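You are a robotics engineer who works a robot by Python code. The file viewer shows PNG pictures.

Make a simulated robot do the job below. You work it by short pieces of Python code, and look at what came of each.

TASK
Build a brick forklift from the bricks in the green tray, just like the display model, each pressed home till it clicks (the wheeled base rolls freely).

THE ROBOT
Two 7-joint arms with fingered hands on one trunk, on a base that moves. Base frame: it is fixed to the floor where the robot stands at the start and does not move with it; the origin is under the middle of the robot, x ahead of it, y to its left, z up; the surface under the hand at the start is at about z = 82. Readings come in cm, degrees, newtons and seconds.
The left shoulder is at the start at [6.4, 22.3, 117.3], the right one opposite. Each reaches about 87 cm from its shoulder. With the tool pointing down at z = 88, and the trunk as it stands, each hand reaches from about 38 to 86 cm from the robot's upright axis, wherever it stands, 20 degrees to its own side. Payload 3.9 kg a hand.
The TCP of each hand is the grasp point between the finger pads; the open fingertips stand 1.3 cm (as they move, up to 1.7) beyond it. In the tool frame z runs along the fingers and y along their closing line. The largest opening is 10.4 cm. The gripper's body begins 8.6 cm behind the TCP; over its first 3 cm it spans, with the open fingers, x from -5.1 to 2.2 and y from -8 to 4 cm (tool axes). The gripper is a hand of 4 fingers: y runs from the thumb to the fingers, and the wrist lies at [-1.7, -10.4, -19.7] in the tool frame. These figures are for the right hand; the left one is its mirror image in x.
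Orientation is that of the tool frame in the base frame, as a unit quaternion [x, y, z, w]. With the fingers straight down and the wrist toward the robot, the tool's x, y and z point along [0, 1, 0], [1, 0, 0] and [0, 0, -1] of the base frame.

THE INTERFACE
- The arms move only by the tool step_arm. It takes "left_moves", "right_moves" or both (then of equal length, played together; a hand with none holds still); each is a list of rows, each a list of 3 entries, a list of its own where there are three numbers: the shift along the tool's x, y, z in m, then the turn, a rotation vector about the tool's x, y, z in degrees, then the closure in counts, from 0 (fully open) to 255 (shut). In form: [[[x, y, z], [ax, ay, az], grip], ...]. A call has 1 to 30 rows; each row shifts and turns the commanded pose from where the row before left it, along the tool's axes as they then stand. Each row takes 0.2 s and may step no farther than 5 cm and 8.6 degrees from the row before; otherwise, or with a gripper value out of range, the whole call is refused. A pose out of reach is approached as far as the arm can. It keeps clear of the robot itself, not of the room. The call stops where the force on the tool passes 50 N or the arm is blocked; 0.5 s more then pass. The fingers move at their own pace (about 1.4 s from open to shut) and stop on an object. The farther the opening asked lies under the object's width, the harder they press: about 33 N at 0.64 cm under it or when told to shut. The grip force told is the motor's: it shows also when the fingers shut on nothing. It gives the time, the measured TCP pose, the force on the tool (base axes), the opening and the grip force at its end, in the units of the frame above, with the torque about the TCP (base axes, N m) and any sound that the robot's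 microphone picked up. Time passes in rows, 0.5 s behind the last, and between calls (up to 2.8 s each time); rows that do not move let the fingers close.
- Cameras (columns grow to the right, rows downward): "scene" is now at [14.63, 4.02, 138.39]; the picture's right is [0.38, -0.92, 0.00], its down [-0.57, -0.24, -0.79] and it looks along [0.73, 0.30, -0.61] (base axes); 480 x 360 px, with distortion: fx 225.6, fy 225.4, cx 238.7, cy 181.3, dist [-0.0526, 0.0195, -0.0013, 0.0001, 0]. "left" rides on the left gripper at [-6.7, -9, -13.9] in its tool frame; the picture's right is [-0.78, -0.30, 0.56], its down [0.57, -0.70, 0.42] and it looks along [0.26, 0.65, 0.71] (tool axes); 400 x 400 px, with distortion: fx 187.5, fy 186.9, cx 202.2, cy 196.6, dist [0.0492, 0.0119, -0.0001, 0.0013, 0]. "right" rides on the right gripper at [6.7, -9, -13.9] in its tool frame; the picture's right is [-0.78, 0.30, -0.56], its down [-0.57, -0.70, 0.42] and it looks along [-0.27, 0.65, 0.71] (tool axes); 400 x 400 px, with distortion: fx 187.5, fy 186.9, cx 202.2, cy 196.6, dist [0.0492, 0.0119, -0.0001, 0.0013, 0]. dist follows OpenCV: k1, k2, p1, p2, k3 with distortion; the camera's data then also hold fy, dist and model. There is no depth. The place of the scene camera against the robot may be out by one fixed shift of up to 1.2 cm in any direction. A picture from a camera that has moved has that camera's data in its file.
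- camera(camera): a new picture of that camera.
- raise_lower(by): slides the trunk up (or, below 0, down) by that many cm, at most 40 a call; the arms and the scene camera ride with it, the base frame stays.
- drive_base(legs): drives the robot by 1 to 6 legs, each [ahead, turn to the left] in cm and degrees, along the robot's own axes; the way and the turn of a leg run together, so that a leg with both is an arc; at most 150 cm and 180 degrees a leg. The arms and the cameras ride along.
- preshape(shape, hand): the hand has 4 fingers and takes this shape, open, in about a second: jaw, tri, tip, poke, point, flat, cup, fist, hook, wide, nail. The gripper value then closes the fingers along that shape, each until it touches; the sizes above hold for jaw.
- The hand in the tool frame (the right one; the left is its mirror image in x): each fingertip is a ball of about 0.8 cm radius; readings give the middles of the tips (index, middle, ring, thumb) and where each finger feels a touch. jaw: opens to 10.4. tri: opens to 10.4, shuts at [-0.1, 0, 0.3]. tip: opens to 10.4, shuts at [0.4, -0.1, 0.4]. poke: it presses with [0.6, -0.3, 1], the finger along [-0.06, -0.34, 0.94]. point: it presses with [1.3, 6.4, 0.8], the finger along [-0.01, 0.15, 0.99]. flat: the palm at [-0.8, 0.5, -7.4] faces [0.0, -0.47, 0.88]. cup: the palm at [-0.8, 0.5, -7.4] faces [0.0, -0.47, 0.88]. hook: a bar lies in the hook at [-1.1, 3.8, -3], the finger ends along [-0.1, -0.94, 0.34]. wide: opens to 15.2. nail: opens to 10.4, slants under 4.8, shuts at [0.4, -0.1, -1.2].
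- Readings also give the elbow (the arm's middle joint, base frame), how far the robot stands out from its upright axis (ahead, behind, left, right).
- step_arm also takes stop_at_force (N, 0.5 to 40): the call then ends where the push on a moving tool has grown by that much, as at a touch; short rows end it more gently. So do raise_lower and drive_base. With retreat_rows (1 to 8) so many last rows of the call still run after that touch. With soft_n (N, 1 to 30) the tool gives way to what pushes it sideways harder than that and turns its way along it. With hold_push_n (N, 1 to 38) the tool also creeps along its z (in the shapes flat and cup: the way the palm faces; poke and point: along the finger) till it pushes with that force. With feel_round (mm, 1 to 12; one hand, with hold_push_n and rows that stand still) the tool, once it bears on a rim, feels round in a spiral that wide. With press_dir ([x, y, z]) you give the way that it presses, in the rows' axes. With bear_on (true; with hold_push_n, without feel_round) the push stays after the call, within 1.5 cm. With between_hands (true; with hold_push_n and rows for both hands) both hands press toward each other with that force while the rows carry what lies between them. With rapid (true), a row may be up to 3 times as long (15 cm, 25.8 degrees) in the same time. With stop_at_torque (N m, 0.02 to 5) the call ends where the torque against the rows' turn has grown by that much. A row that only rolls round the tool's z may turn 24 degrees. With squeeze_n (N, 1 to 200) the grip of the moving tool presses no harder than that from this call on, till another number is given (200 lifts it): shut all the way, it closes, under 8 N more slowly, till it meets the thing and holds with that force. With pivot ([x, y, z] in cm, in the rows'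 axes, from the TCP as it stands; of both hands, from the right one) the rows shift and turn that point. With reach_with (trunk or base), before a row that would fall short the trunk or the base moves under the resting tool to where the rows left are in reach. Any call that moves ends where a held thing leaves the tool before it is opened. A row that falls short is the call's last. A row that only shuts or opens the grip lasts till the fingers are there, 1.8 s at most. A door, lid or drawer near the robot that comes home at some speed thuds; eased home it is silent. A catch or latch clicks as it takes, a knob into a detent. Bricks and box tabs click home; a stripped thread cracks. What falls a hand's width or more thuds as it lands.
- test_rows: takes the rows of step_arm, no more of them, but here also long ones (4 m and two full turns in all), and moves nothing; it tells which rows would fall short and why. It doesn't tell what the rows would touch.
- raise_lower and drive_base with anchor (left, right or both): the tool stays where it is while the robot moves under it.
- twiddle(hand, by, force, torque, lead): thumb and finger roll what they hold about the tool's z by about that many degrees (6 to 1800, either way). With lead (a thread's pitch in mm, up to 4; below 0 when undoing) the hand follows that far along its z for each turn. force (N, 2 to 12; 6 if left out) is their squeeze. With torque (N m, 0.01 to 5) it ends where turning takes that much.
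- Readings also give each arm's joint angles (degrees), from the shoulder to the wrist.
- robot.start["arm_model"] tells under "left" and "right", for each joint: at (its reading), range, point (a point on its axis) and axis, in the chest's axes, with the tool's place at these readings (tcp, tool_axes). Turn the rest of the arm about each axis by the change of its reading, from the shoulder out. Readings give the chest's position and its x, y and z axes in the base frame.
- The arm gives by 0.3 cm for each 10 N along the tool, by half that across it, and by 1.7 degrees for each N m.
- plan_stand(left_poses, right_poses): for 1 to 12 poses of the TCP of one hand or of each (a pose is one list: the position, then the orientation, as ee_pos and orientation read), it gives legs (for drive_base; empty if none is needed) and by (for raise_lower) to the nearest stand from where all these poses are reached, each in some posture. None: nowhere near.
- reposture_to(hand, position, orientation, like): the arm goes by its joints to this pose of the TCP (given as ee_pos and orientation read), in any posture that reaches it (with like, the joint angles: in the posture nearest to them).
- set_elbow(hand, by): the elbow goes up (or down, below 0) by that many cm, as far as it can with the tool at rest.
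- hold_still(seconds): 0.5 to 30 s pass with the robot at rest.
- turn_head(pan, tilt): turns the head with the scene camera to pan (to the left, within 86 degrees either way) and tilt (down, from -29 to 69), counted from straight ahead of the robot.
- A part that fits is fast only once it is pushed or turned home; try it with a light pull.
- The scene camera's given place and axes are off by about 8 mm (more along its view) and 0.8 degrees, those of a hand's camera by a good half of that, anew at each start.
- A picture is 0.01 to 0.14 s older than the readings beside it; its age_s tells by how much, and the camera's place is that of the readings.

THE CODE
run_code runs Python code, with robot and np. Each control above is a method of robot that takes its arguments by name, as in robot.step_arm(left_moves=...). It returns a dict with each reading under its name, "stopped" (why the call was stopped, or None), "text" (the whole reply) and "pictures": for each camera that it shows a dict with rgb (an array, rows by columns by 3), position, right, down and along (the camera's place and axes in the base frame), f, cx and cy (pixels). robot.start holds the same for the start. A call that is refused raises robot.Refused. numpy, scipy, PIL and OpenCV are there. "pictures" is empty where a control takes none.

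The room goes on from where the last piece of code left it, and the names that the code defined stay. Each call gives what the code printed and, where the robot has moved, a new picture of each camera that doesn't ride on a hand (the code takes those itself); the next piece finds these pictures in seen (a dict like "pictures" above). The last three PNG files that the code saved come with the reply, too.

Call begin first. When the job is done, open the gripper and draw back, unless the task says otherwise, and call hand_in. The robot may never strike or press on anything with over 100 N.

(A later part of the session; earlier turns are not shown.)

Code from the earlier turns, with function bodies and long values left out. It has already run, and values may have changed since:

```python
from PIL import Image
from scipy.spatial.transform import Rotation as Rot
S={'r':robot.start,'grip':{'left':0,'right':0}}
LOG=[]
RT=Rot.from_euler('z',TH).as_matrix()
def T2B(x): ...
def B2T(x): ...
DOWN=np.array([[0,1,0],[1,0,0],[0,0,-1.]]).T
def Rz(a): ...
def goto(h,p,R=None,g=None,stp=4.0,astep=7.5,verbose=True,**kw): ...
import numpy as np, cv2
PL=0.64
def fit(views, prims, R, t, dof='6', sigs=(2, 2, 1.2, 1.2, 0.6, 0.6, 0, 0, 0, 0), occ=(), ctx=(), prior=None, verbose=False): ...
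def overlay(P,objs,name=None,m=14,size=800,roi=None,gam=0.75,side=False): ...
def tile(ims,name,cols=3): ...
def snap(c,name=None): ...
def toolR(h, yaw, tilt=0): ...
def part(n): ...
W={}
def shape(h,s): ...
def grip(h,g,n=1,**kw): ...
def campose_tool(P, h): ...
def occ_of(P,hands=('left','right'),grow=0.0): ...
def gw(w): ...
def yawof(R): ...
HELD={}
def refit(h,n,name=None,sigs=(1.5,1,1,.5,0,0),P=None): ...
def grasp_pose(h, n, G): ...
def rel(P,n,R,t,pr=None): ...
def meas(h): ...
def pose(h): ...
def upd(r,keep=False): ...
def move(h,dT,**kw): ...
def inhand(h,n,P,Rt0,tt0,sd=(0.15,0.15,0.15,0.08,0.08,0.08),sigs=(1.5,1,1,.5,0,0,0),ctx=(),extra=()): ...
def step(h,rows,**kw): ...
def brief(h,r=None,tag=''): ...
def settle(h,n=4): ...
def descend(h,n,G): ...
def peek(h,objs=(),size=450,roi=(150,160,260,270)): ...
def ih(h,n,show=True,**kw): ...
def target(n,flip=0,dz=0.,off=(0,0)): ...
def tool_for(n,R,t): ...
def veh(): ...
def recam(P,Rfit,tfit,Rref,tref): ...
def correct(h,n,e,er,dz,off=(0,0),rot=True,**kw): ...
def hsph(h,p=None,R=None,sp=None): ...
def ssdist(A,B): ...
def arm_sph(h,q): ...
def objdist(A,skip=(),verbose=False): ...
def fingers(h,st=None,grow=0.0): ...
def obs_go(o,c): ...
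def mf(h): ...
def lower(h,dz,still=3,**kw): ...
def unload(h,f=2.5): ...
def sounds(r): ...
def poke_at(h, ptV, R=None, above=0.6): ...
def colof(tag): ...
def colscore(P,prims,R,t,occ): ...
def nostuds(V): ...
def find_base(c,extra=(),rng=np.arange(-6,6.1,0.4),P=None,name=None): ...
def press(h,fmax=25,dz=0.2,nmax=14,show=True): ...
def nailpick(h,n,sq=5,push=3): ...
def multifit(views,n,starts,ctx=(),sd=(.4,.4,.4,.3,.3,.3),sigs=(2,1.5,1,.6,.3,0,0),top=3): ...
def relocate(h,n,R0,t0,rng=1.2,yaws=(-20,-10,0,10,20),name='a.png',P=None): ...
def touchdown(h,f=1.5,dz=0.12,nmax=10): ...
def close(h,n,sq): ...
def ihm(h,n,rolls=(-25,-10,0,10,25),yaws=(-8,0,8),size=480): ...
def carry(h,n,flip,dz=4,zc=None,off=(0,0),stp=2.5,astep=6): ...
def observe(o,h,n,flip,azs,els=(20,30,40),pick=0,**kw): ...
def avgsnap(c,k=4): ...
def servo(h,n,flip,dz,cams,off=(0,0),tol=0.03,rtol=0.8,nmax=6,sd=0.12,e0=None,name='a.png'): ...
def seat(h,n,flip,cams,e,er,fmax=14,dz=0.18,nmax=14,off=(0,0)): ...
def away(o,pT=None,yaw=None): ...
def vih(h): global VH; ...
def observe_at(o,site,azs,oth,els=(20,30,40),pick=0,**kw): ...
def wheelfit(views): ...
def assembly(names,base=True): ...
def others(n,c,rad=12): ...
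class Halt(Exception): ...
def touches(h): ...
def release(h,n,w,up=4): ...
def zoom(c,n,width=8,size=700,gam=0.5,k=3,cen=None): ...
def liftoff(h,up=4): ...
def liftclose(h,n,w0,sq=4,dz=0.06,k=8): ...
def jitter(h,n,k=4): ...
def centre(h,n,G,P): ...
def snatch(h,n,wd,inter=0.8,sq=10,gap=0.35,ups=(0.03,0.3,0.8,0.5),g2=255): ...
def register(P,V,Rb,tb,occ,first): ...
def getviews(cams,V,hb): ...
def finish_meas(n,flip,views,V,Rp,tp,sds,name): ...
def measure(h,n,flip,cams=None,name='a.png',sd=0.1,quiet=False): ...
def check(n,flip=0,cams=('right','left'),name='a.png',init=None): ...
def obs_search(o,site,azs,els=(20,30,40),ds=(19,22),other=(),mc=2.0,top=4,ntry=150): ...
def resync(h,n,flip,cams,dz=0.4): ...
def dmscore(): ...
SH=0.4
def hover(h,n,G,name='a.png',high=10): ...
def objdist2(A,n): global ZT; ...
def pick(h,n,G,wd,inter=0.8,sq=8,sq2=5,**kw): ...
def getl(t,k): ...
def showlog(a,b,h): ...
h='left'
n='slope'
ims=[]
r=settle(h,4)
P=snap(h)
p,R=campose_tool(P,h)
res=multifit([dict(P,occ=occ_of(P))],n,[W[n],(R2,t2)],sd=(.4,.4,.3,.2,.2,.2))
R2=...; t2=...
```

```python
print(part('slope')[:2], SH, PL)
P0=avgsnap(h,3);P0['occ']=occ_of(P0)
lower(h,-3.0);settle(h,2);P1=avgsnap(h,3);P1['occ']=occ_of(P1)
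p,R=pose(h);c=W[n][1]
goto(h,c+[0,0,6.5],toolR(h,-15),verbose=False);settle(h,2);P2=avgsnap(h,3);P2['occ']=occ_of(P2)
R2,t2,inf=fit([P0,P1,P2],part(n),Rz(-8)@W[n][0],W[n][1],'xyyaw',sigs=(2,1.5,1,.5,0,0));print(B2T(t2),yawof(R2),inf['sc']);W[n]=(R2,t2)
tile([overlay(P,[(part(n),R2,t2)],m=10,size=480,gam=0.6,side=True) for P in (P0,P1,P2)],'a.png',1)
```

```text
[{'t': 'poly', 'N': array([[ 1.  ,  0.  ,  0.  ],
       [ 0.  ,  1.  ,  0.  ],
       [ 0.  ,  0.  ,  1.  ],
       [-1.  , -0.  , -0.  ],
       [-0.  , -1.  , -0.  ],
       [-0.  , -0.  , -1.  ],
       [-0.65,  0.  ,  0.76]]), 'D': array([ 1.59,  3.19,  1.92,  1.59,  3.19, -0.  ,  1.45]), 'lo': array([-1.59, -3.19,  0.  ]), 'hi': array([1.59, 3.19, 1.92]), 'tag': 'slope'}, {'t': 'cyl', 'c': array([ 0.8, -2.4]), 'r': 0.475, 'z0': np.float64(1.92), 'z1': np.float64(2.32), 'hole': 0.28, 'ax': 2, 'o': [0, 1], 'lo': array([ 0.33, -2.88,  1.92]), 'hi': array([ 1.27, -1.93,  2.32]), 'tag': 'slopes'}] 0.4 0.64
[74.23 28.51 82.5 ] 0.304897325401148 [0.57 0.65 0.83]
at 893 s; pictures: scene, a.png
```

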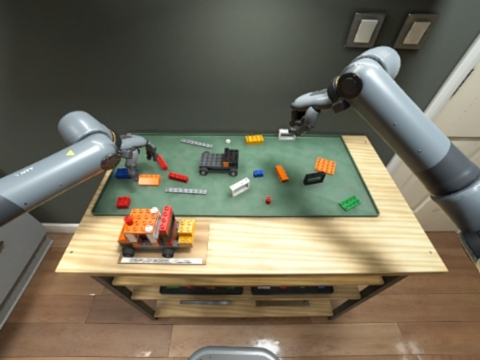

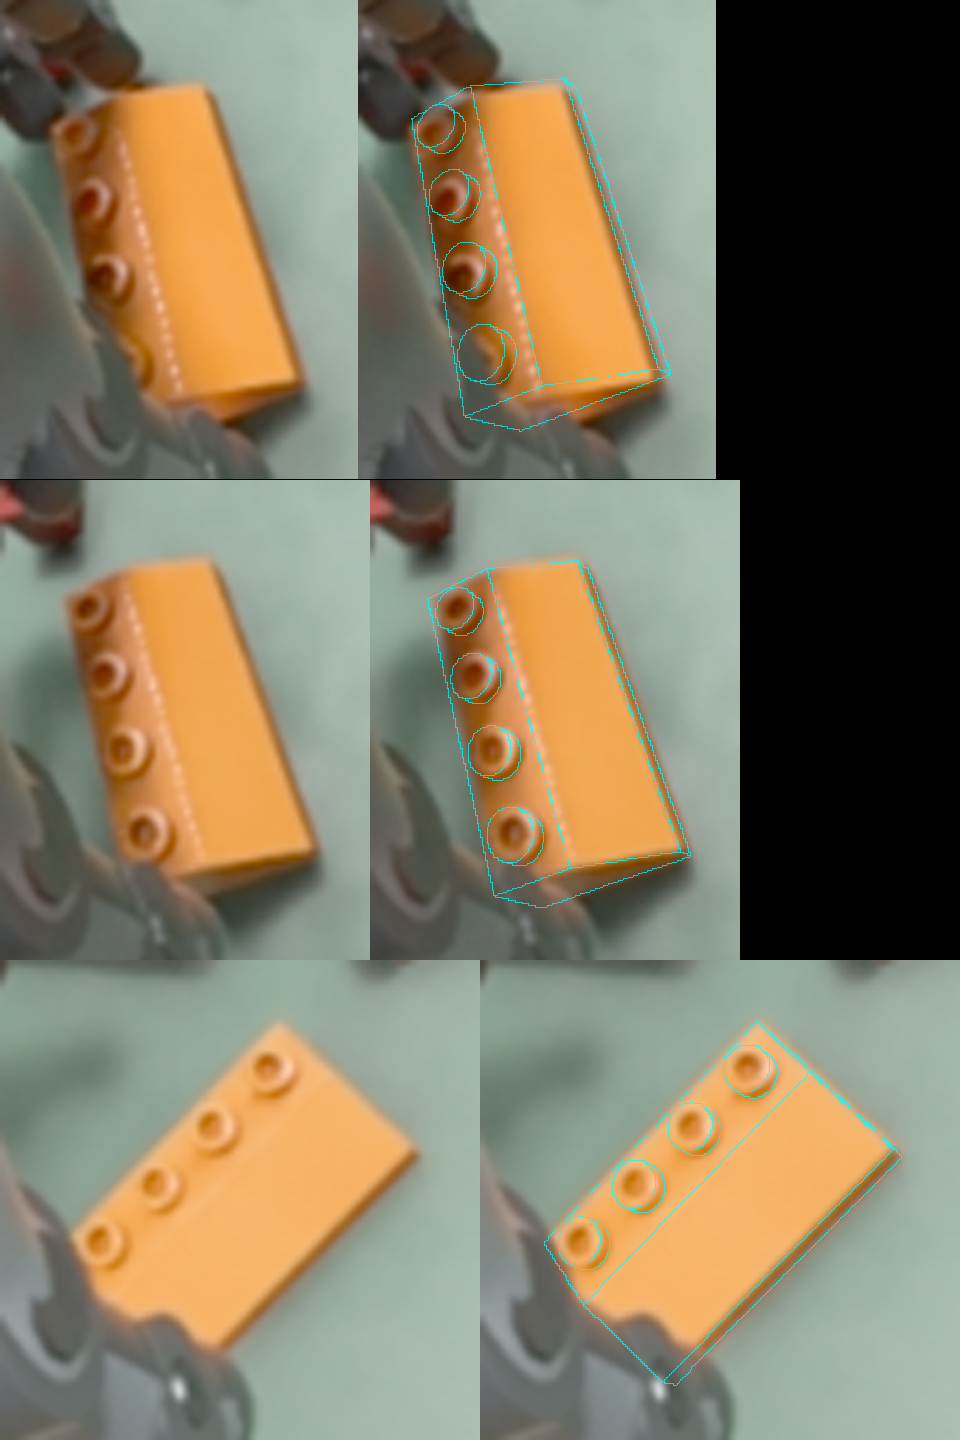

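```python
move(h,[0,0,1.5],verbose=False);shape(h,'tip')
G=dict(dyaw=-82.5,pt=(0.65,0,1.25),tp=(-0.52,-0.1,0.36),w=7.6,hov=3.2)
P=hover(h,n,G,high=5)
Pa=descend(h,n,G);print(mf(h));centre(h,n,G,Pa)
ims=[]
for w in (7.0,6.6,6.25,5.9):
    r=step(h,[[[0,0,0],[0,0,0],gw(w)]]*4,squeeze_n=3);brief(h,r,w);ims.append(peek(h,size=400,roi=(150,165,270,285)))
    if mf(h)[2]>1.5: break
tile(ims,'a.png',2)
```

```text
hover [75.41 28.49 84.11] yaw -82 [ 44.  51. -34.  71.  98. -78. -69.] 0.0 37 other arm 35.2 forearm (np.float64(8.236582190520418), 'model')
refit slope [74.29 28.63 82.5 ] yaw 0.2 moved [0.06 0.12 0.  ] -0.1 [0.77]
  clearance at grasp (np.float64(-0.1971916621821841), 'blue24') excl. floor (-0.2, 'blue24') x range low 73.9 75.8 y 23.2 34.5
 T [75.52 28.69 84.09] F [ 0.2 -1.1  0.1] M [0.01 0.01 0.  ] w 7.71 gf 0.0 tips [[-1.08, 4.42, 0.4], [1.13, -0.4, -4.61], [-0.01, -4.77, 0.19]] {'mean force': [-0.03, -0.17, 0.23]} 
in tool [-0.51 -0.13  0.41] want (-0.52, -0.1, 0.36) dyaw -0.1 [0.69]
[-0.09 -0.15  0.23]
7.0 T [75.53 28.69 84.09] F [ 0.1  0.1 -0.5] M [0.02 0.02 0.01] w 7.11 gf 0.1 tips [[-1.08, 4.27, 0.31], [1.13, -0.4, -4.61], [-0.02, -4.41, 0.28]] {'mean force': [0.03, -0.13, 0.18]} 
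6.6 T [75.53 28.69 84.09] F [ 0.2  0.  -0.8] M [ 0.02 -0.02  0.01] w 6.79 gf 0.1 tips [[-0.97, 3.95, 0.44], [1.08, -0.31, -4.66], [-0.08, -4.09, 0.22]] {'mean force': [-0.07, -0.12, 0.09]} 
6.25 T [75.44 28.61 84.35] F [-0.8 -0.8  1.2] M [ 0.04 -0.   -0.02] w 6.34 gf 2.8 tips [[-1.0, 3.69, 0.4], [1.09, -0.24, -4.89], [-0.08, -4.09, 0.22]] {'mean force': [-0.16, -0.39, 0.89]} 
5.9 T [75.37 28.67 84.24] F [-0.4 -1.3  2.5] M [-0.05  0.04 -0.03] w 5.99 gf 1.7 tips [[-0.96, 3.7, 0.31], [1.09, -0.44, -5.09], [0.0, -3.83, 0.34]] {'mean force': [-0.41, -0.83, 2.28]}
at 910 s; pictures: scene, a.png
```

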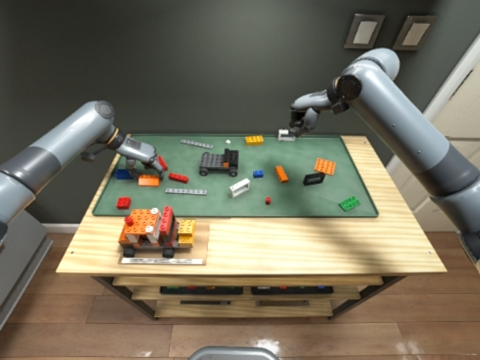

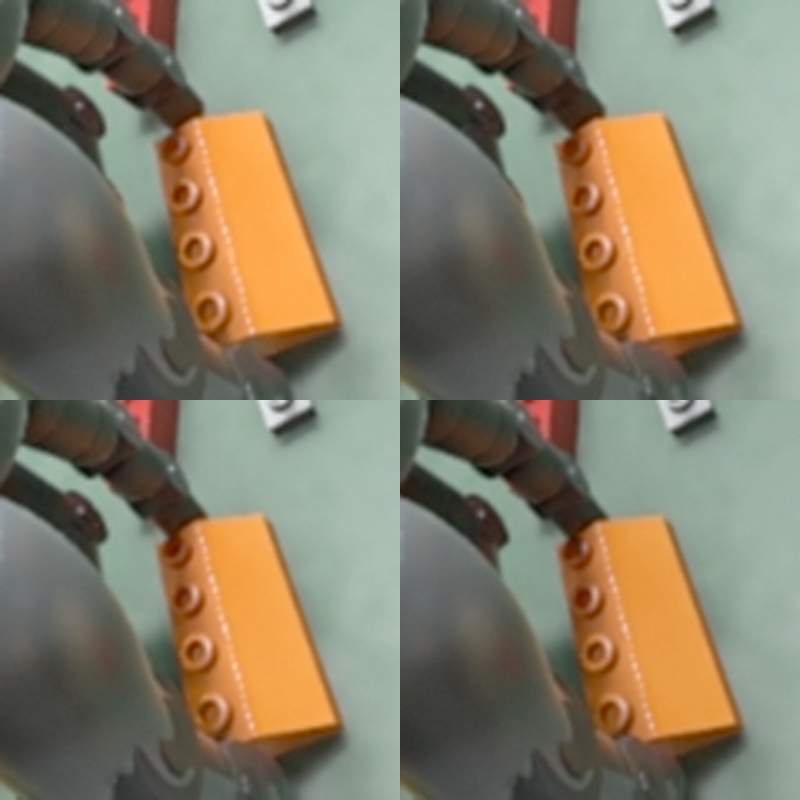

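```python
Pa=snap(h);p,R=campose_tool(Pa,h);HELD[n]=(h,R.T@W[n][0],R.T@(W[n][1]-p));R=pose(h)[1]
rows=[[(R.T@[0,0,u/100]).tolist(),[0,0,0],g] for u,g in ((0.4,gw(5.9)),(0.6,gw(5.7)),(0.6,255),(0.2,255))]
r=step(h,rows,squeeze_n=4);brief(h,r);r=settle(h,4);brief(h,r)
Image.fromarray(ihm(h,n,rolls=(0,),yaws=(-3,3))).save('a.png')
```

```text
EXTRA {'stopped in row 4 (left hand)': 'the held thing left the tool; the commanded pose is now the measured one'}
 T [75.45 28.59 85.94] F [1.5 0.4 2. ] M [0.08 0.   0.01] w 3.12 gf 3.6 tips [[-0.91, 2.15, 0.43], [1.09, -0.44, -4.59], [0.0, -2.71, 0.31]] {} stopped in row 4 (left hand): the held thing left the tool; the commanded pose is now the measured one
  EXTRA {'stopped in row 2 (left hand)': 'the held thing left the tool; the commanded pose is now the measured one'}
 T [75.42 28.61 85.95] F [-0.   0.8  3. ] M [ 0.01  0.03 -0.03] w 1.76 gf 0.1 tips [[-0.78, 1.37, 0.38], [1.09, -0.44, -4.59], [0.0, -1.91, 0.26]] {'mean force': [0.28, -0.17, 0.86]} stopped in row 2 (left hand): the held thing left the tool; the commanded pose is now the measured one
  ih 0.63 [-1.41 -0.31  1.9 ] [ 6.1  3.2 -5.1] z 84.13
  ih 0.61 [-1.37 -0.14  1.88] [ 2.7  5.6 -2. ] z 84.14
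at 913 s; pictures: scene, a.png
```

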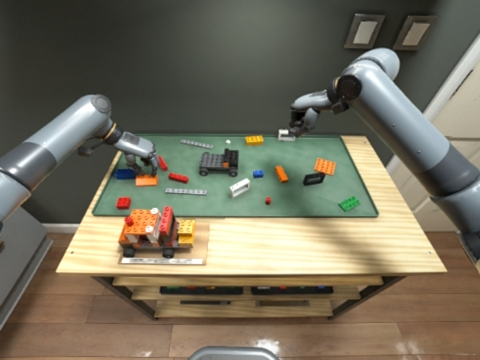

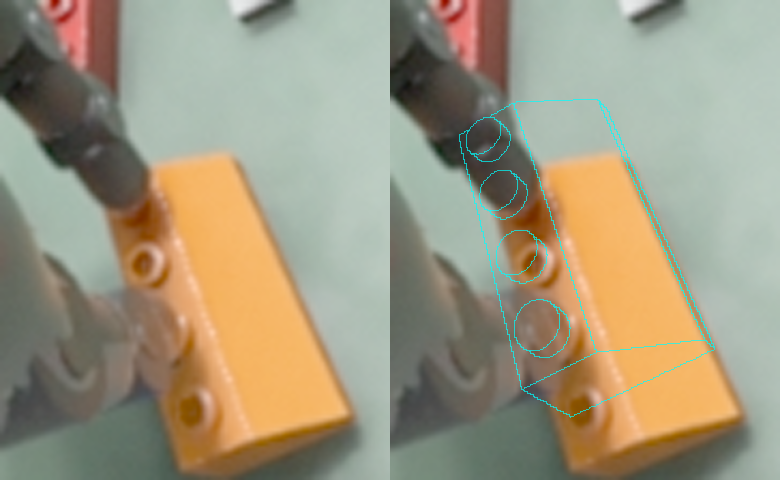

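```python
HELD.pop(n,None)
R=pose(h)[1];step(h,[[(R.T@[0,0,0.015]).tolist(),[0,0,0],gw(7.6)]]*2);settle(h,4)
relocate(h,n,*W[n])
def flypick(h,n,wd,sq=5,gap=0.3,v=0.3,k=5,g=255):
    grip(h,gw(wd+gap),squeeze_n=sq);settle(h,3);brief(h,tag='  pre')
    Pa=snap(h);p,R=campose_tool(Pa,h);HELD[n]=(h,R.T@W[n][0],R.T@(W[n][1]-p)+[0,0,0.25]);R=pose(h)[1]
    r=step(h,[[(R.T@[0,0,v/100]).tolist(),[0,0,0],g]]*k,squeeze_n=sq);brief(h,r,'  fly')
    if r[h+'_gripper_width']<wd-2 or r['stopped']:
        step(h,[[(R.T@[0,0,0.01]).tolist(),[0,0,0],gw(wd+1.2)]]*2);HELD.pop(n);print('  MISSED');return False
    r=settle(h,4);brief(h,r,'  ');return True
G=dict(dyaw=-82.5,pt=(0.65,0,1.0),tp=(-0.52,-0.1,0.36),w=7.6,hov=3.2)
P=hover(h,n,G,high=4)
Pa=descend(h,n,G);print(mf(h));centre(h,n,G,Pa)
ok=flypick(h,n,6.4)
if ok: Image.fromarray(ihm(h,n,rolls=(0,),yaws=(-3,3))).save('a.png')
```

```text
refit slope [74.15 29.66 82.5 ] yaw 4.3 moved [-0.05 -0.15  0.  ] 4.0 [0.79]
hover [75.32 29.72 83.86] yaw -78 [ 41.  52. -32.  72.  96. -77. -66.] 0.0 38 other arm 37.4 forearm (np.float64(8.671805854272401), 'model')
refit slope [74.29 29.58 82.5 ] yaw 4.3 moved [ 0.14 -0.08  0.  ] 0.0 [0.78]
  clearance at grasp (np.float64(0.030000000000001137), 'floor') excl. floor (0.14, 'blue24') x range low 73.5 76.3 y 23.6 35.3
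 T [75.49 29.6  83.83] F [ 0.  -0.5 -0.1] M [ 0.01 -0.01  0.01] w 7.73 gf 0.1 tips [[-1.08, 4.53, 0.48], [1.2, -0.27, -4.59], [-0.09, -4.67, 0.26]] {'mean force': [0.26, 0.06, 0.36]} 
in tool [-0.46 -0.08  0.45] want (-0.52, -0.1, 0.36) dyaw 0.1 [0.71]
[ 0.26 -0.04  0.36]
  pre T [75.49 29.61 83.82] F [ 0.8 -0.4 -0.1] M [ 0.    0.01 -0.03] w 6.98 gf 0.0 tips [[-0.92, 3.97, 0.38], [1.1, -0.38, -4.61], [0.07, -4.16, 0.28]] {'mean force': [-0.29, -0.05, 0.18]} 
  fly T [75.47 29.49 85.65] F [-0.8 -2.3  2.7] M [-0.01  0.    0.01] w 4.61 gf 0.1 tips [[-0.87, 2.7, 0.46], [1.1, -0.38, -4.61], [-0.02, -3.5, 0.25]] {'touch': [[-0.88, 2.86, 1.3], None, None, None]} 
   T [75.5  29.46 85.4 ] F [-0.1 -0.8  3.4] M [ 0.07 -0.07  0.05] w 3.28 gf 4.9 tips [[-0.88, 1.99, 0.34], [1.14, -0.32, -4.86], [-0.01, -2.21, 0.26]] {'mean force': [-0.36, 0.01, 6.62], 'touch': [[-0.82, 2.74, 1.08], None, None, [0.07, -2.27, 0.71]]} 
  ih 0.64 [-1.21 -0.23  1.86] [-2.1  5.2  2.1] z 83.68
  ih 0.64 [-1.15 -0.37  2.03] [ 7.8  5.2 -0.7] z 83.50
at 926 s; pictures: scene, a.png
```

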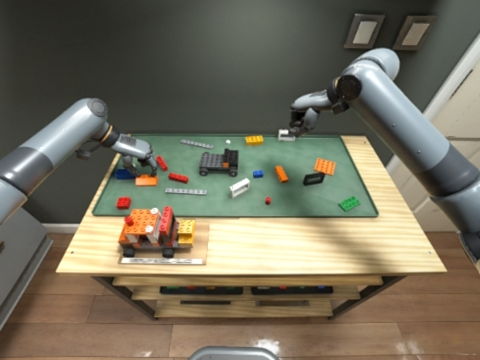

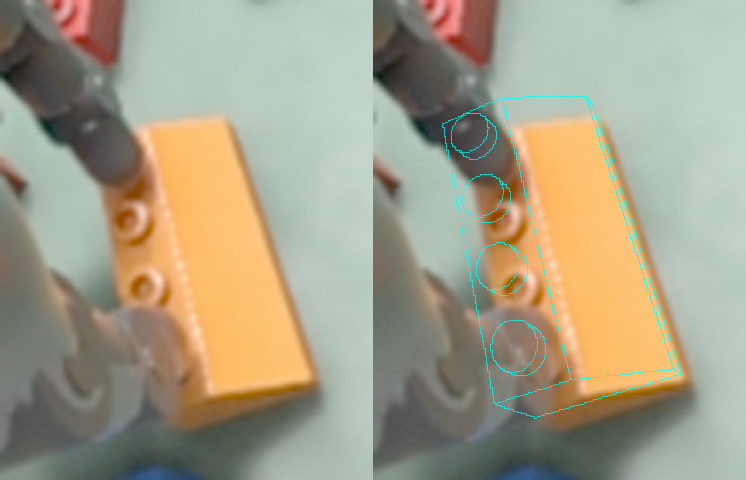

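```python
HELD.pop(n,None)
R=pose(h)[1];r=step(h,[[(R.T@[0,0,0.005]).tolist(),[0,0,0],gw(4.0)]]*3);r=settle(h,4);brief(h,r)
move(h,[0,0,2],verbose=False);shape(h,'tri')
relocate(h,n,*W[n])
G=dict(dyaw=-90,pt=(0.36,0,1.1),tp=(0.03,-0.05,0.36),w=7.5,hov=3.2)
P=hover(h,n,G,high=4)
Pa=descend(h,n,G);print(mf(h))
touchdown(h,f=1.2,dz=0.08,nmax=8)
P=avgsnap(h,3);p,R=campose_tool(P,h)
for dof in ('xyyaw','6'):
    R2,t2,inf=fit([P],part(n),*W[n],dof,sigs=(1.5,1,.5,0,0),occ=occ_of(P),prior=(*W[n],(.5,.5,.5,.003,.003,.2)) if dof=='6' else None);print(dof,B2T(t2),'in tool',R.T@(t2-p),yawof(R2)-yawof(R@DOWN.T),inf['sc'])
overlay(P,[(part(n),R2,t2)],'a.png',m=25,size=600,gam=0.6,side=True);brief(h)
```

```text
T [75.57 29.68 86.81] F [ 0.5  0.8 -0.6] M [-0.02 -0.07  0.01] w 3.97 gf 0.0 tips [[-0.85, 2.67, 0.43], [1.03, -0.35, -4.58], [0.01, -2.73, 0.23]] {'mean force': [-0.21, -0.16, -0.21]} 
refit slope [74.19 29.7  82.5 ] yaw -0.4 moved [-0.08  0.06  0.  ] 5.2 [0.79]
hover [74.52 29.65 83.96] yaw -90 [ 46.  51. -35.  66. 100. -83. -78.] 0.0 32 other arm 36.9 forearm (np.float64(8.63107190195512), 'model')
refit slope [74.32 29.68 82.5 ] yaw -0.5 moved [ 0.13 -0.03  0.  ] -0.1 [0.71]
  clearance at grasp (np.float64(-0.20487037098525762), 'blue24') excl. floor (-0.2, 'blue24') x range low 72.7 76.5 y 24.2 35.3
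 T [74.67 29.61 83.94] F [-1.  -0.3 -0.2] M [-0.02  0.01  0.  ] w 7.72 gf 0.1 tips [[-1.06, 4.53, 0.45], [1.08, 4.58, 0.41], [-0.01, -4.52, 0.31]] {'mean force': [-0.14, 0.03, -0.38]} 
in tool [-0.01 -0.07  0.39] want (0.03, -0.05, 0.36) dyaw -0.0 [0.67]
[-0.12  0.08 -0.38]
  touch at z 83.84 F 1.5
xyyaw [74.29 29.74 82.5 ] in tool [-0.43 -0.12  1.15] 90.15373923800192 [0.69]
6 [74.34 29.68 82.33] in tool [-0.38 -0.06  1.31] 90.12855337516406 [0.69]
 T [74.67 29.63 83.84] F [-0.1 -1.2  2.7] M [-0.15 -0.01 -0.01] w 7.72 gf 0.0 tips [[-1.06, 4.53, 0.45], [1.08, 4.58, 0.41], [-0.01, -4.52, 0.31]] {'mean force': [0.02, -0.1, 1.53]}
at 944 s; pictures: scene, a.png
```

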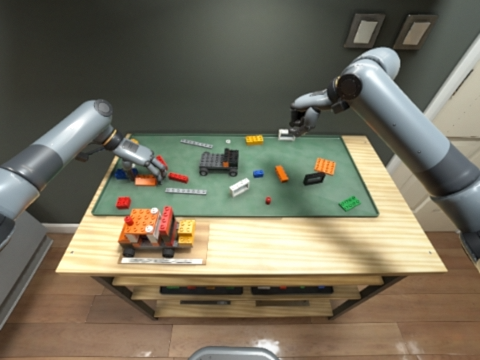

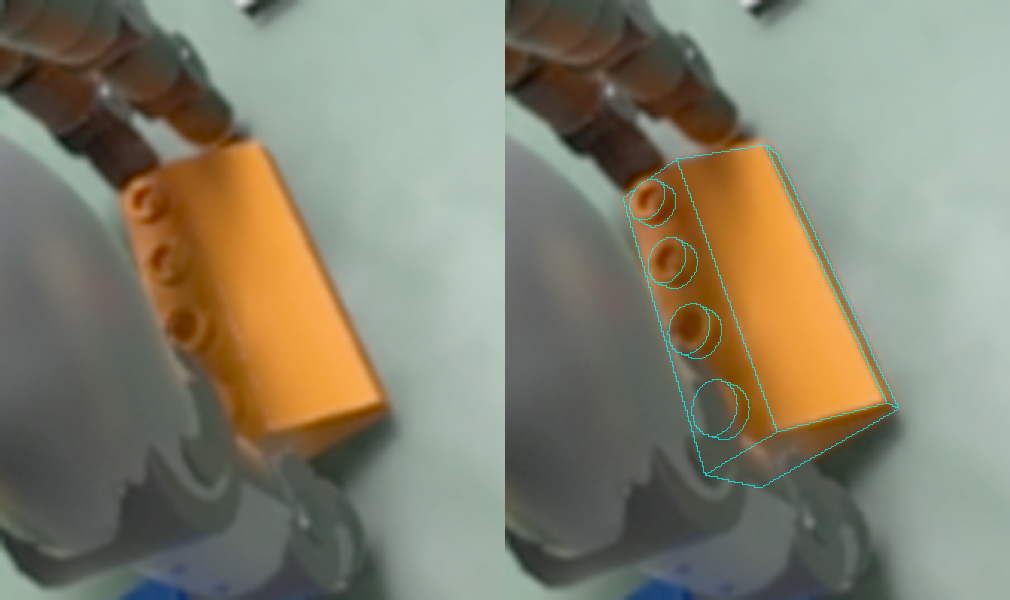

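```python
W[n]=(R2,np.r_[t2[:2],82.5])
move(h,[-0.07,0,0.12],verbose=False);settle(h,3);brief(h)
snatch(h,n,6.4,0.8,10)
if S['r'][h+'_gripper_width']<4.2:
    R=pose(h)[1];step(h,[[(R.T@[0,0,0.01]).tolist(),[0,0,0],gw(5)]]*2);print('missed')
Image.fromarray(ihm(h,n,rolls=(0,),yaws=(-3,3))).save('a.png')
```

```text
T [74.72 29.63 83.68] F [ 0.2 -0.1  1.6] M [-0.07  0.02  0.04] w 7.72 gf 0.2 tips [[-1.06, 4.53, 0.45], [1.08, 4.58, 0.41], [-0.01, -4.52, 0.31]] {'mean force': [0.5, 0.16, 1.04]} 
  pre T [74.71 29.62 83.67] F [0.5 0.  1. ] M [-0.01 -0.01 -0.01] w 6.93 gf 0.1 tips [[-1.07, 4.08, 0.34], [1.09, 4.12, 0.38], [-0.07, -4.32, 0.29]] {'mean force': [-0.57, -0.21, 0.53]} 
  EXTRA {'stopped in row 6 (left hand)': 'the held thing left the tool; the commanded pose is now the measured one'}
  snatch T [74.62 29.66 85.69] F [ 0.   0.  -0.1] M [ 0.    0.01 -0.03] w 4.1 gf 0.1 tips [[-0.88, 1.88, 0.45], [1.13, 3.23, 0.34], [0.08, -3.32, 0.3]] {} stopped in row 6 (left hand): the held thing left the tool; the commanded pose is now the measured one
   T [74.63 29.68 85.71] F [0.1 0.9 2.3] M [ 0.1  -0.03  0.04] w 1.99 gf 0.1 tips [[-0.67, 0.4, 0.42], [1.15, 3.05, 0.45], [0.02, -2.32, 0.28]] {'mean force': [0.0, 0.28, 1.19]} 
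missed
  ih 0.46 [-0.03 -0.09  1.33] [ 2.   2.8 -1.8] z 86.39
  ih 0.46 [-0.07 -0.03  1.35] [ 0.3 -6.1  0.8] z 86.37
at 951 s; pictures: scene, a.png
```

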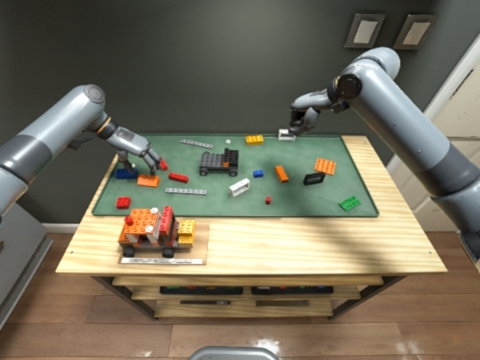

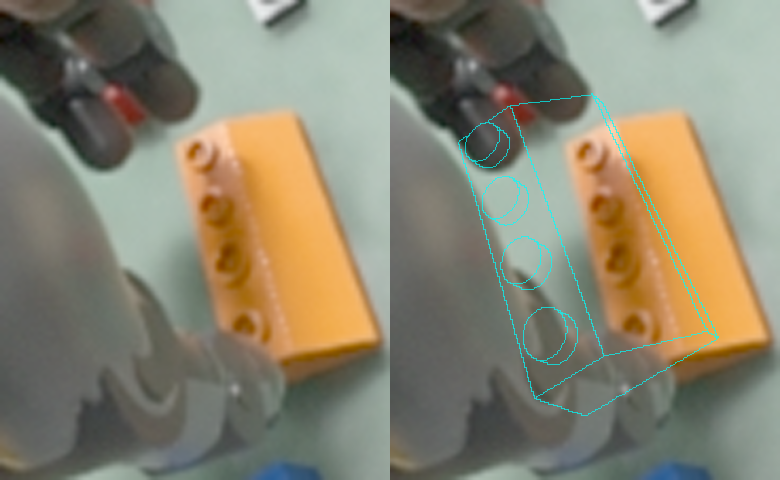

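```python
HELD.pop(n,None)
idx=[i for i,t in enumerate(LOG) if getl(t,'right_touch') or getl(t,'left_touch')]
print(idx[:12])
def showlog(a,b,h):
    for i,t in list(enumerate(LOG))[a:b]:
        d=dict(l.split(': ',1) for l in t.split('\n') if ': ' in l);ft=eval(d.get(h+'_fingertips'))
        print(i,d.get('clock'),'z',eval(d.get(h+'_ee_pos'))[2],d.get(h+'_shape'),'F',d.get(h+'_wrist_force'),d.get(h+'_mean force',''),'w',d.get(h+'_gripper_width'),'gf',d.get(h+'_grasp_force'),[ft[k][1:] for k in (0,1,3)],d.get(h+'_touch',''),d.get('heard',''))
a=[i for i,t in enumerate(LOG) if getl(t,'right_ee_pos') and eval(getl(t,'right_ee_pos'))[2]<85.5 and i<260]
print(a)
for i in a: showlog(i,i+1,'right')
showlog(a[-1]+1,a[-1]+4,'right')
```

```text
[2.23, 0.42], [-2.33, 0.29]]  
148 264.1 z 84.08 tri F [0.0, -0.2, 0.7] [0.17, -0.15, 0.09] w 2.89 gf 0.1 [[2.37, 0.38], [2.23, 0.42], [-2.33, 0.29]]  
149 264.6 z 83.95 tri F [0.8, -0.2, -0.5]  w 2.89 gf 0.1 [[2.37, 0.38], [2.23, 0.42], [-2.33, 0.29]]  
150 265.9 z 84.28 tri F [2.3, 1.1, 2.7] [0.69, 0.08, 1.49] w 0.12 gf 3.9 [[0.83, 0.56], [0.76, 0.41], [-1.55, 0.5]] [-, [-1.1, 0.43, 0.46], -, [0.01, -1.27, 0.44]] 
151 266.9 z 84.1 tri F [0.7, -0.3, 0.6] [1.33, 0.59, 1.72] w 0.12 gf 4.2 [[0.83, 0.56], [0.95, 0.41], [-1.34, 0.38]] [[0.72, 0.53, 0.56], [-1.08, 0.65, 0.43], -, [0.0, -0.96, 0.39]] 
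152 267.8 z 84.12 tri F [-0.6, -0.1, 1.1] [1.34, 0.4, 1.45] w 0.12 gf 4.4 [[0.83, 0.56], [0.95, 0.41], [-1.34, 0.38]] [[0.7, 0.54, 0.53], [-1.04, 0.56, 0.4], -, [0.03, -1.12, 0.37]] 
153 268.7 z 84.12 tri F [0.5, -0.1, 0.7] [1.3, 0.93, 1.64] w 0.12 gf 4.2 [[0.83, 0.56], [0.95, 0.41], [-1.34, 0.38]] [[0.69, 0.37, 0.52], [-1.08, 0.57, 0.33], -, [-0.04, -1.09, 0.42]] 
154 269.6 z 84.12 tri F [-0.4, 1.0, 0.7] [1.33, 0.49, 1.49] w 0.12 gf 4.5 [[0.83, 0.56], [0.95, 0.41], [-1.34, 0.38]] [[0.69, 0.47, 0.52], [-1.16, 0.58, 0.44], -, [0.06, -1.13, 0.41]] 
155 270.3 z 84.11 tri F [0.3, -0.1, 0.7] [0.96, 0.67, 1.38] w 0.56 gf 0.0 [[1.14, 0.44], [1.23, 0.46], [-1.5, 0.48]] [-, -, -, [0.01, -0.91, 0.42]] 
156 271.6 z 84.23 tri F [0.5, 0.1, 5.4] [0.19, 0.57, 3.08] w 0.44 gf 0.1 [[1.14, 0.44], [1.23, 0.46], [-1.36, 0.38]]  
157 273.5 z 84.44 tri F [0.3, 0.5, 5.0] [-0.07, 0.55, 3.63] w 0.87 gf 0.2 [[1.25, 0.4], [1.27, 0.44], [-1.43, 0.35]]  
158 274.9 z 84.44 tri F [-1.1, -0.1, 4.4] [-0.43, 0.3, 3.38] w 0.87 gf 0.1 [[1.25, 0.4], [1.27, 0.44], [-1.43, 0.35]]  
159 275.7 z 84.3 tri F [-0.6, 0.0, 1.6] [0.16, 0.73, 2.57] w 1.05 gf 0.1 [[1.42, 0.39], [1.38, 0.47], [-1.64, 0.37]]  
160 276.7 z 84.34 tri F [-0.2, 0.1, 1.0] [-0.28, 0.01, 1.68] w 1.05 gf 0.0 [[1.42, 0.39], [1.38, 0.47], [-1.64, 0.37]]  
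161 277.3 z 84.27 tri F [0.2, 0.3, -0.3] [-0.26, 0.01, 0.77] w 1.62 gf 0.1 [[1.46, 0.47], [1.57, 0.37], [-1.59, 0.24]]  
162 278.4 z 84.29 tri F [0.2, 0.8, 0.3] [-0.21, 0.0, 0.16] w 1.58 gf 0.0 [[1.46, 0.47], [1.57, 0.37], [-1.59, 0.24]]  
163 279.2 z 84.28 tri F [0.1, -0.1, 0.0] [-0.22, 0.06, 0.24] w 1.89 gf 0.0 [[1.71, 0.38], [1.57, 0.37], [-1.77, 0.29]]  
164 280.2 z 84.28 tri F [0.3, 0.0, -0.1] [-0.02, -0.34, 0.32] w 1.87 gf 0.0 [[1.71, 0.38], [1.57, 0.37], [-1.77, 0.29]]  
165 280.9 z 84.31 tri F [-0.5, -0.2, 0.7] [0.01, -0.14, 0.36] w 1.87 gf 2.6 [[1.4, 0.28], [1.59, 0.28], [-1.43, 0.16]]  
166 282.4 z 84.34 tri F [-1.3, -0.3, 0.8] [-0.9, 0.18, 1.79] w 1.48 gf 3.4 [[1.46, 0.41], [1.4, 0.38], [-1.35, 0.32]]  
167 283.1 z 84.55 tri F [-0.1, -0.5, 2.2] [-0.72, -0.09, 3.81] w 1.24 gf 4.3 [[1.16, 0.33], [1.21, 0.26], [-1.48, 0.16]] [-, -, -, [0.04, -0.88, 0.31]] 
168 284.2 z 84.49 tri F [0.6, 0.6, 2.4] [-0.22, 0.07, 3.54] w 1.2 gf 3.3 [[1.16, 0.33], [1.29, 0.32], [-1.4, 0.21]] [-, -, -, [0.09, -0.81, 0.2]] 
169 284.6 z 84.48 tri F [-0.6, 0.3, 2.8] [-0.1, 0.24, 3.5] w 1.2 gf 4.1 [[1.16, 0.33], [1.29, 0.32], [-1.4, 0.21]] [-, -, -, [-0.05, -0.75, 0.16]] 
170 285.7 z 84.49 tri F [0.3, -0.3, 3.7] [-0.4, -0.11, 4.19] w 1.2 gf 4.4 [[1.16, 0.33], [1.29, 0.32], [-1.4, 0.21]] [-, -, -, [0.01, -0.74, 0.17]] 
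171 286.7 z 84.23 tri F [0.2, -0.8, -0.2] [-0.13, 0.07, 1.98] w 2.31 gf 0.1 [[1.92, 0.37], [1.88, 0.46], [-2.01, 0.22]]  
172 287.4 z 84.25 tri F [0.5, 0.7, -0.7] [0.04, -0.1, 0.17] w 2.38 gf 0.1 [[1.92, 0.37], [1.88, 0.46], [-2.01, 0.22]]  
173 288.2 z 83.94 tri F [0.3, 0.1, -0.4]  w 2.38 gf 0.0 [[1.92, 0.37], [1.88, 0.46], [-2.01, 0.22]]  
174 289.1 z 83.95 tri F [-0.2, 1.1, 0.1] [-0.23, 0.11, -0.07] w 2.38 gf 0.1 [[1.92, 0.37], [1.88, 0.46], [-2.01, 0.22]]  
175 290.4 z 83.95 tri F [0.4, -0.5, 0.1] [0.09, -0.24, 0.06] w 1.95 gf 0.1 [[1.64, 0.39], [1.65, 0.3], [-1.75, 0.19]]  
176 290.9 z 83.95 tri F [0.5, 0.9, -0.2] [0.1, 0.1, 0.17] w 2.0 gf 0.1 [[1.64, 0.39], [1.71, 0.37], [-1.82, 0.2]]  
177 292.2 z 84.0 tri F [0.1, -0.6, 2.8] [-0.44, -0.15, 0.75] w 1.63 gf 4.4 [[1.56, 0.3], [1.47, 0.38], [-1.51, 0.2]]  
178 292.9 z 84.85 tri F [0.5, 0.0, 2.3]  w 1.46 gf 4.2 [[1.34, 0.34], [1.42, 0.28], [-1.26, 0.21]]  
179 293.9 z 84.83 tri F [1.1, 0.2, 4.9] [0.23, -0.12, 4.21] w 1.25 gf 1.0 [[1.34, 0.34], [1.42, 0.28], [-1.41, 0.33]]  
180 295.3 z 84.83 tri F [1.2, -0.9, 4.0] [0.39, 0.07, 2.9] w 1.2 gf 0.5 [[1.29, 0.38], [1.42, 0.28], [-1.41, 0.33]]  
181 297.1 z 84.81 tri F [-0.3, -0.1, -1.5] [0.23, -0.09, 0.47] w 2.28 gf 0.1 [[1.96, 0.5], [1.95, 0.37], [-2.01, 0.29]]  
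182 297.8 z 84.83 tri F [0.0, -0.2, 0.4] [-0.05, -0.07, -0.08] w 2.28 gf 0.0 [[1.96, 0.5], [1.95, 0.37], [-2.09, 0.3]]  
183 298.6 z 83.92 tri F [0.2, 0.5, -0.1]  w 2.28 gf 0.0 [[1.96, 0.5], [1.83, 0.42], [-2.09, 0.3]]  
184 299.5 z 83.9 tri F [-0.1, 0.4, -0.5] [0.15, 0.22, 0.24] w 2.28 gf 0.2 [[1.96, 0.5], [1.83, 0.42], [-2.09, 0.3]]  
185 300.6 z 84.09 tri F [1.4, 0.1, 1.5] [-0.32, -0.18, 0.82] w 1.71 gf 7.6 [[1.36, 0.32], [1.35, 0.13], [-0.97, 0.1]]  
186 301.5 z 83.91 tri F [0.6, 0.7, 0.4] [0.69, -0.04, 2.03] w 1.76 gf 0.9 [[1.65, 0.22], [1.6, 0.34], [-1.59, 0.21]]  
187 302.2 z 83.94 tri F [0.0, 0.4, 1.3] [0.27, 0.04, -0.04] w 1.41 gf 14.6 [[1.25, 0.3], [1.19, 0.2], [-0.98, 0.14]] [[0.88, 0.86, 0.27], [-0.92, 0.94, 0.52], -, [0.11, -0.61, 0.1]] 
188 303.4 z 83.92 tri F [1.3, -0.8, 2.9] [0.9, -0.08, 2.47] w 1.52 gf 4.5 [[1.42, 0.36], [1.49, 0.33], [-1.39, 0.22]]  
189 304.5 z 83.9 tri F [2.1, 0.1, 2.8] [0.64, 0.09, 3.4] w 1.48 gf 2.4 [[1.42, 0.36], [1.49, 0.33], [-1.52, 0.27]]  
190 305.6 z 83.91 tri F [1.4, -0.2, 2.7] [1.0, -0.42, 3.27] w 1.28 gf 0.6 [[1.49, 0.32], [1.46, 0.44], [-1.52, 0.27]]  
191 306.3 z 83.96 tri F [1.1, 0.1, 3.7] [1.32, 0.09, 2.6] w 1.29 gf 13.5 [[1.44, 0.42], [1.32, 0.24], [-1.22, 0.25]]  
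192 307.4 z 84.11 tri F [0.7, -1.2, 6.3] [0.62, -0.31, 2.06] w 1.0 gf 1.5 [[1.36, 0.38], [1.32, 0.42], [-1.32, 0.31]]  
193 308.4 z 83.91 tri F [1.5, 0.0, 4.4] [1.49, 0.12, 4.1] w 0.96 gf 0.7 [[1.42, 0.41], [1.4, 0.42], [-1.43, 0.35]]  
194 309.1 z 83.89 tri F [2.4, 0.1, 2.0] [1.26, 0.11, 3.29] w 0.9 gf 0.7 [[1.42, 0.41], [1.29, 0.44], [-1.53, 0.35]]  
195 310.1 z 83.83 tri F [0.1, 0.7, 0.5] [0.48, 0.08, 1.2] w 2.33 gf 0.1 [[1.98, 0.38], [1.93, 0.42], [-2.15, 0.26]]  
196 310.8 z 83.86 tri F [-0.2, 0.0, 0.5] [-0.07, 0.11, 0.07] w 2.28 gf 0.0 [[1.98, 0.38], [1.93, 0.42], [-2.15, 0.26]]  
197 311.5 z 83.97 tri F [0.1, -0.7, -0.1]  w 2.28 gf 0.0 [[1.98, 0.38], [1.93, 0.42], [-2.15, 0.26]]  
198 312.4 z 83.97 tri F [-0.8, -0.5, -0.1] [0.07, 0.06, -0.08] w 2.28 gf 0.2 [[1.98, 0.38], [1.93, 0.42], [-2.15, 0.26]]  
199 313.5 z 84.26 tri F [3.9, 0.1, 6.9] [0.69, 0.01, 1.91] w 0.08 gf 5.3 [[0.78, 0.5], [0.86, 0.49], [-1.51, 0.48]]  
200 314.7 z 84.05 tri F [2.2, -0.2, 2.3] [1.43, -0.31, 2.24] w 0.14 gf 4.8 [[0.78, 0.5], [0.82, 0.41], [-1.38, 0.3]]  
201 315.4 z 84.56 tri F [1.2, 0.4, -0.5]  w 0.14 gf 4.8 [[0.68, 0.52], [0.8, 0.36], [-1.38, 0.3]] [[0.7, 0.47, 0.53], [-1.12, 0.45, 0.43], -, [-0.02, -1.07, 0.32]] 
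202 316.3 z 84.61 tri F [0.5, -0.4, 0.2] [-0.16, -0.02, -0.25] w 0.14 gf 5.0 [[0.68, 0.52], [0.8, 0.36], [-1.38, 0.3]] [[0.76, 0.54, 0.56], [-1.15, 0.46, 0.37], -, [-0.1, -0.98, 0.4]] 
203 316.8 z 85.24 tri F [-0.5, 0.3, 0.3]  w 0.14 gf 5.5 [[0.68, 0.52], [0.8, 0.36], [-1.38, 0.3]] [[0.68, 0.43, 0.47], [-1.12, 0.45, 0.37], -, [0.08, -1.0, 0.29]] 
204 317.7 z 85.2 tri F [-0.2, -0.4, -1.0] [-0.14, -0.25, -0.1] w 0.14 gf 5.3 [[0.68, 0.52], [0.8, 0.36], [-1.38, 0.3]] [[0.69, 0.49, 0.48], [-1.06, 0.55, 0.36], -, [-0.02, -1.05, 0.29]] 
205 319.1 z 94.29 tri F [-0.1, 0.5, -1.0]  w 0.14 gf 5.4 [[0.68, 0.52], [0.8, 0.36], [-1.38, 0.3]] [[0.63, 0.49, 0.52], [-1.09, 0.55, 0.36], -, [-0.01, -0.97, 0.3]] 
206 322.8 z 94.04 tri F [-0.2, -0.6, 0.5]  w 0.14 gf 4.7 [[0.68, 0.52], [0.8, 0.36], [-1.38, 0.3]] [[0.73, 0.47, 0.56], [-1.12, 0.65, 0.41], -, [0.01, -1.02, 0.34]] 
207 323.5 z 92.09 tri F [0.1, -0.2, -0.7]  w 0.14 gf 4.9 [[0.68, 0.52], [0.8, 0.36], [-1.38, 0.3]] [[0.72, 0.52, 0.46], [-1.06, 0.64, 0.36], -, [-0.01, -1.02, 0.33]]
at 951 s; pictures: none, as the robot has not moved
```

```python
move(h,[0,0,3],verbose=False);shape(h,'tip');settle(h,2)
P=snap(h)
relocate(h,n,*W[n],P=P,name=None)
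for m in ('blue24','r14a','r14b','g_r'):
    try: refit(h,m,P=P)
    except Exception as e: print(m,e)
overlay(P,[(part(m),*W[m]) for m in ('slope','blue24','r14a','r14b','g_r','l_l','r22')],'a.png',roi=(40,60,360,380),size=900,gam=0.7);
```

```text
refit slope [73.86 28.91 82.5 ] yaw -7.6 moved [ 0.18 -0.16  0.  ] 2.8 [0.75]
refit blue24 [76.85 37.1  82.5 ] yaw 4.2 moved [0.03 0.09 0.  ] -0.3 [0.73]
refit r14a [75.5  19.57 82.5 ] yaw -14.5 moved [-0.25 -0.09  0.  ] 0.0 [0.71]
refit r14b [82.3  26.64 82.5 ] yaw 111.7 moved [-0.06  0.11  0.  ] -13.9 [0.4]
refit g_r [70.43 16.3  82.5 ] yaw 88.0 moved [-0.14  0.08  0.  ] 0.1 [0.83]
at 953 s; pictures: scene, a.png
```

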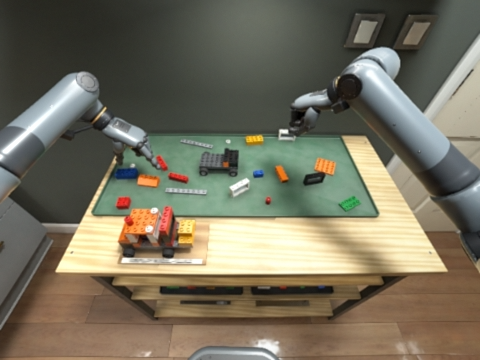

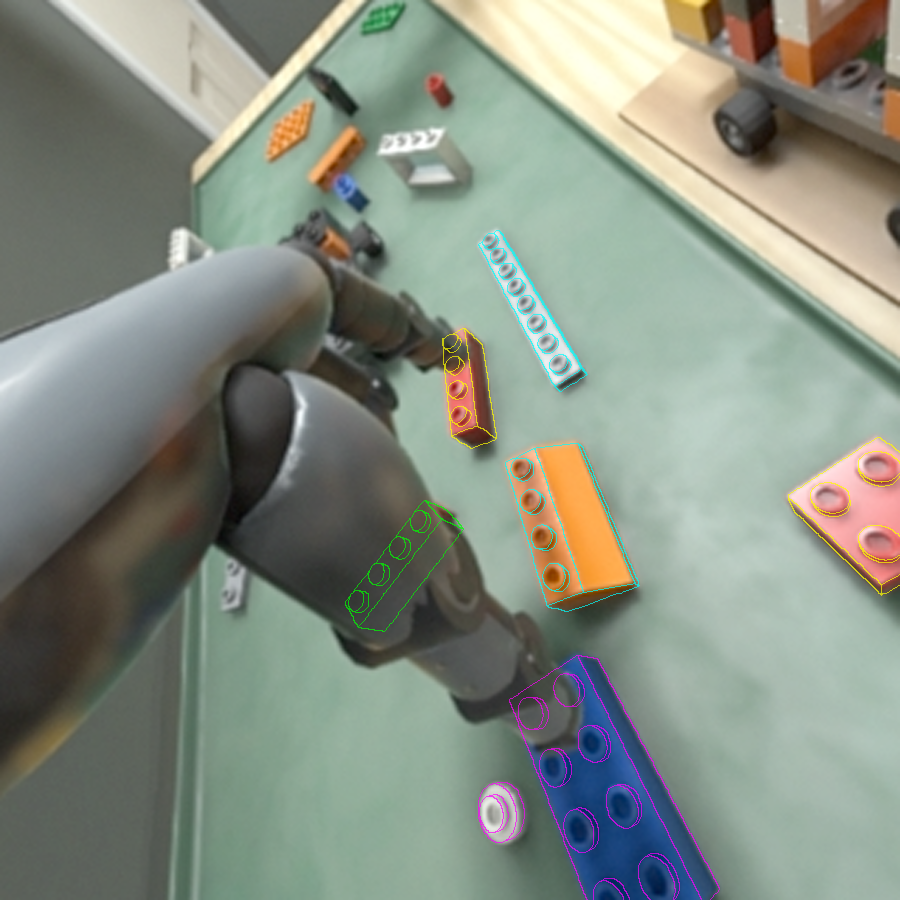

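```python
W['r14b']=(RT@Rz(125),T2B([82.4,26.5,82.5]))
G=dict(dyaw=-79,pt=(2.9,0,1.2),tp=(-0.45,-0.1,0.36),w=3.0,hov=3.0)
P=hover(h,n,G,high=4)
p,R=grasp_pose(h,n,G);goto(h,p,R,stop_at_force=3,verbose=False);settle(h,2);brief(h)
r=goto(h,p+T2B([-3.4,0.3,0]),R,stp=0.4,stop_at_force=3);brief(h,r)
move(h,[0.6,0,0],verbose=False);move(h,[0,0,4],verbose=False);settle(h,2)
relocate(h,n,W[n][0],W[n][1]+T2B([-2.9,0.3,0]));
```

```text
hover [77.19 28.45 84.06] yaw -87 [ 50.  46. -35.  59.  97. -83. -77.] 0.0 32 other arm 35.2 forearm (np.float64(7.7238915709161216), 'model')
refit slope [73.94 28.84 82.5 ] yaw -7.6 moved [ 0.07 -0.07  0.  ] 0.0 [0.8]
  clearance at grasp (np.float64(0.3525912797380357), 'floor') excl. floor (1.27, 'blue24') x range low 75.6 78.0 y 24.8 32.1
 T [77.3  28.39 83.96] F [-0.4 -1.1  0.1] M [ 0.01 -0.01  0.  ] w 3.03 gf 0.0 tips [[-0.92, 2.25, 0.36], [1.07, -0.33, -4.59], [0.03, -2.41, 0.24]] {'mean force': [0.07, -0.19, -0.07]} 
left at T [73.85 28.8  84.12] err 0.13 0.2 F [0.3, 0.0, 0.6] w 3.07
 T [73.83 28.92 84.17] F [ 0.3 -0.1  0.6] M [-0.   -0.01  0.04] w 3.07 gf 0.0 tips [[-0.92, 2.25, 0.36], [1.08, -0.37, -4.59], [0.03, -2.41, 0.24]] {} 
refit slope [70.97 29.28 82.5 ] yaw -6.1 moved [-0.07  0.15  0.  ] 1.5 [0.81]
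at 966 s; pictures: scene, a.png
```

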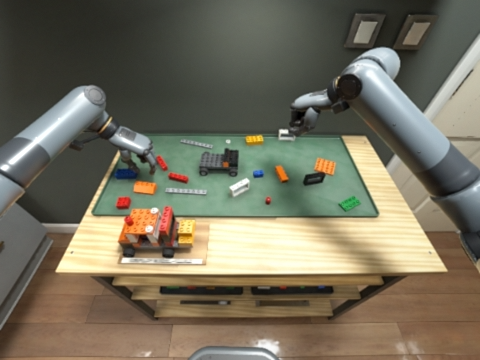

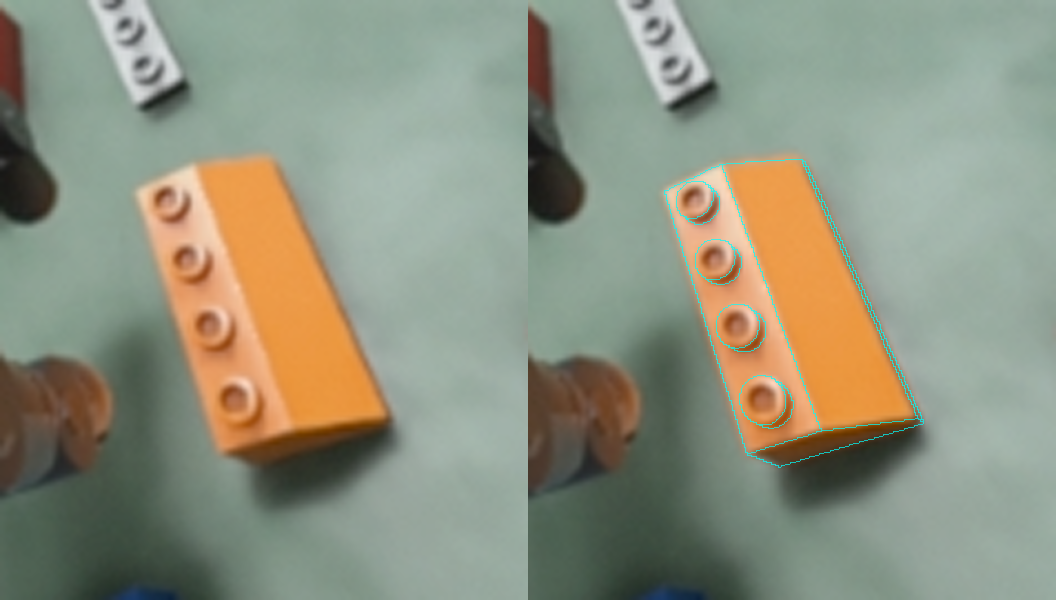

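```python
G=dict(dyaw=-82.5,pt=(0.6,0,1.05),tp=(-0.52,-0.1,0.36),w=8.0,hov=3.2)
P=hover(h,n,G,high=4)
Pa=descend(h,n,G);print(mf(h));centre(h,n,G,Pa)
Pa=snap(h);p,R=campose_tool(Pa,h);HELD[n]=(h,R.T@W[n][0],R.T@(W[n][1]-p))
r=step(h,[[[0,0,-0.0002],[0,0,0],255]],squeeze_n=12);brief(h,r)
Image.fromarray(peek(h,size=500,roi=(150,165,270,285))).save('b.png')
if len(touches(h))<2 and r[h+'_ee_pos'][2]>84.4:
    r=step(h,[[[0,0,-0.003],[0,0,0],gw(7.6)]]*2);brief(h,r,'abort')
else:
    r=settle(h,2);brief(h,r)
```

```text
hover [72.08 29.13 83.91] yaw -89 [ 40.  55. -33.  77. 101. -80. -73.] 0.0 35 other arm 38.4 forearm (np.float64(8.79946284895795), 'model')
refit slope [71.01 29.24 82.5 ] yaw -6.1 moved [ 0.04 -0.04  0.  ] 0.0 [0.73]
  clearance at grasp (np.float64(0.2333011730448078), 'floor') excl. floor (0.89, 'g_r') x range low 70.3 72.9 y 23.6 35.1
 T [72.23 29.08 83.86] F [0.2 0.2 0.9] M [ 0.   -0.02  0.01] w 8.08 gf 0.0 tips [[-1.14, 4.65, 0.33], [1.03, -0.34, -4.62], [0.0, -4.87, 0.3]] {'mean force': [0.03, 0.08, -0.25]} 
in tool [-0.48 -0.16  0.25] want (-0.52, -0.1, 0.36) dyaw 0.1 [0.65]
[ 0.06  0.06 -0.25]
 T [72.21 29.1  84.  ] F [-1.3 -1.3  2.6] M [-0.12  0.08 -0.01] w 5.7 gf 0.0 tips [[-0.99, 3.29, 0.48], [1.03, -0.34, -4.62], [0.11, -4.01, 0.37]] {} 
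 T [72.17 29.12 84.02] F [-2.2  0.1  4.9] M [-0.14  0.04 -0.04] w 5.3 gf 12.1 tips [[-0.86, 3.08, 0.36], [1.1, -0.29, -5.04], [0.27, -3.82, 0.29]] {'mean force': [-1.07, -0.43, 2.56]}
at 974 s; pictures: scene, a.png, b.png
```

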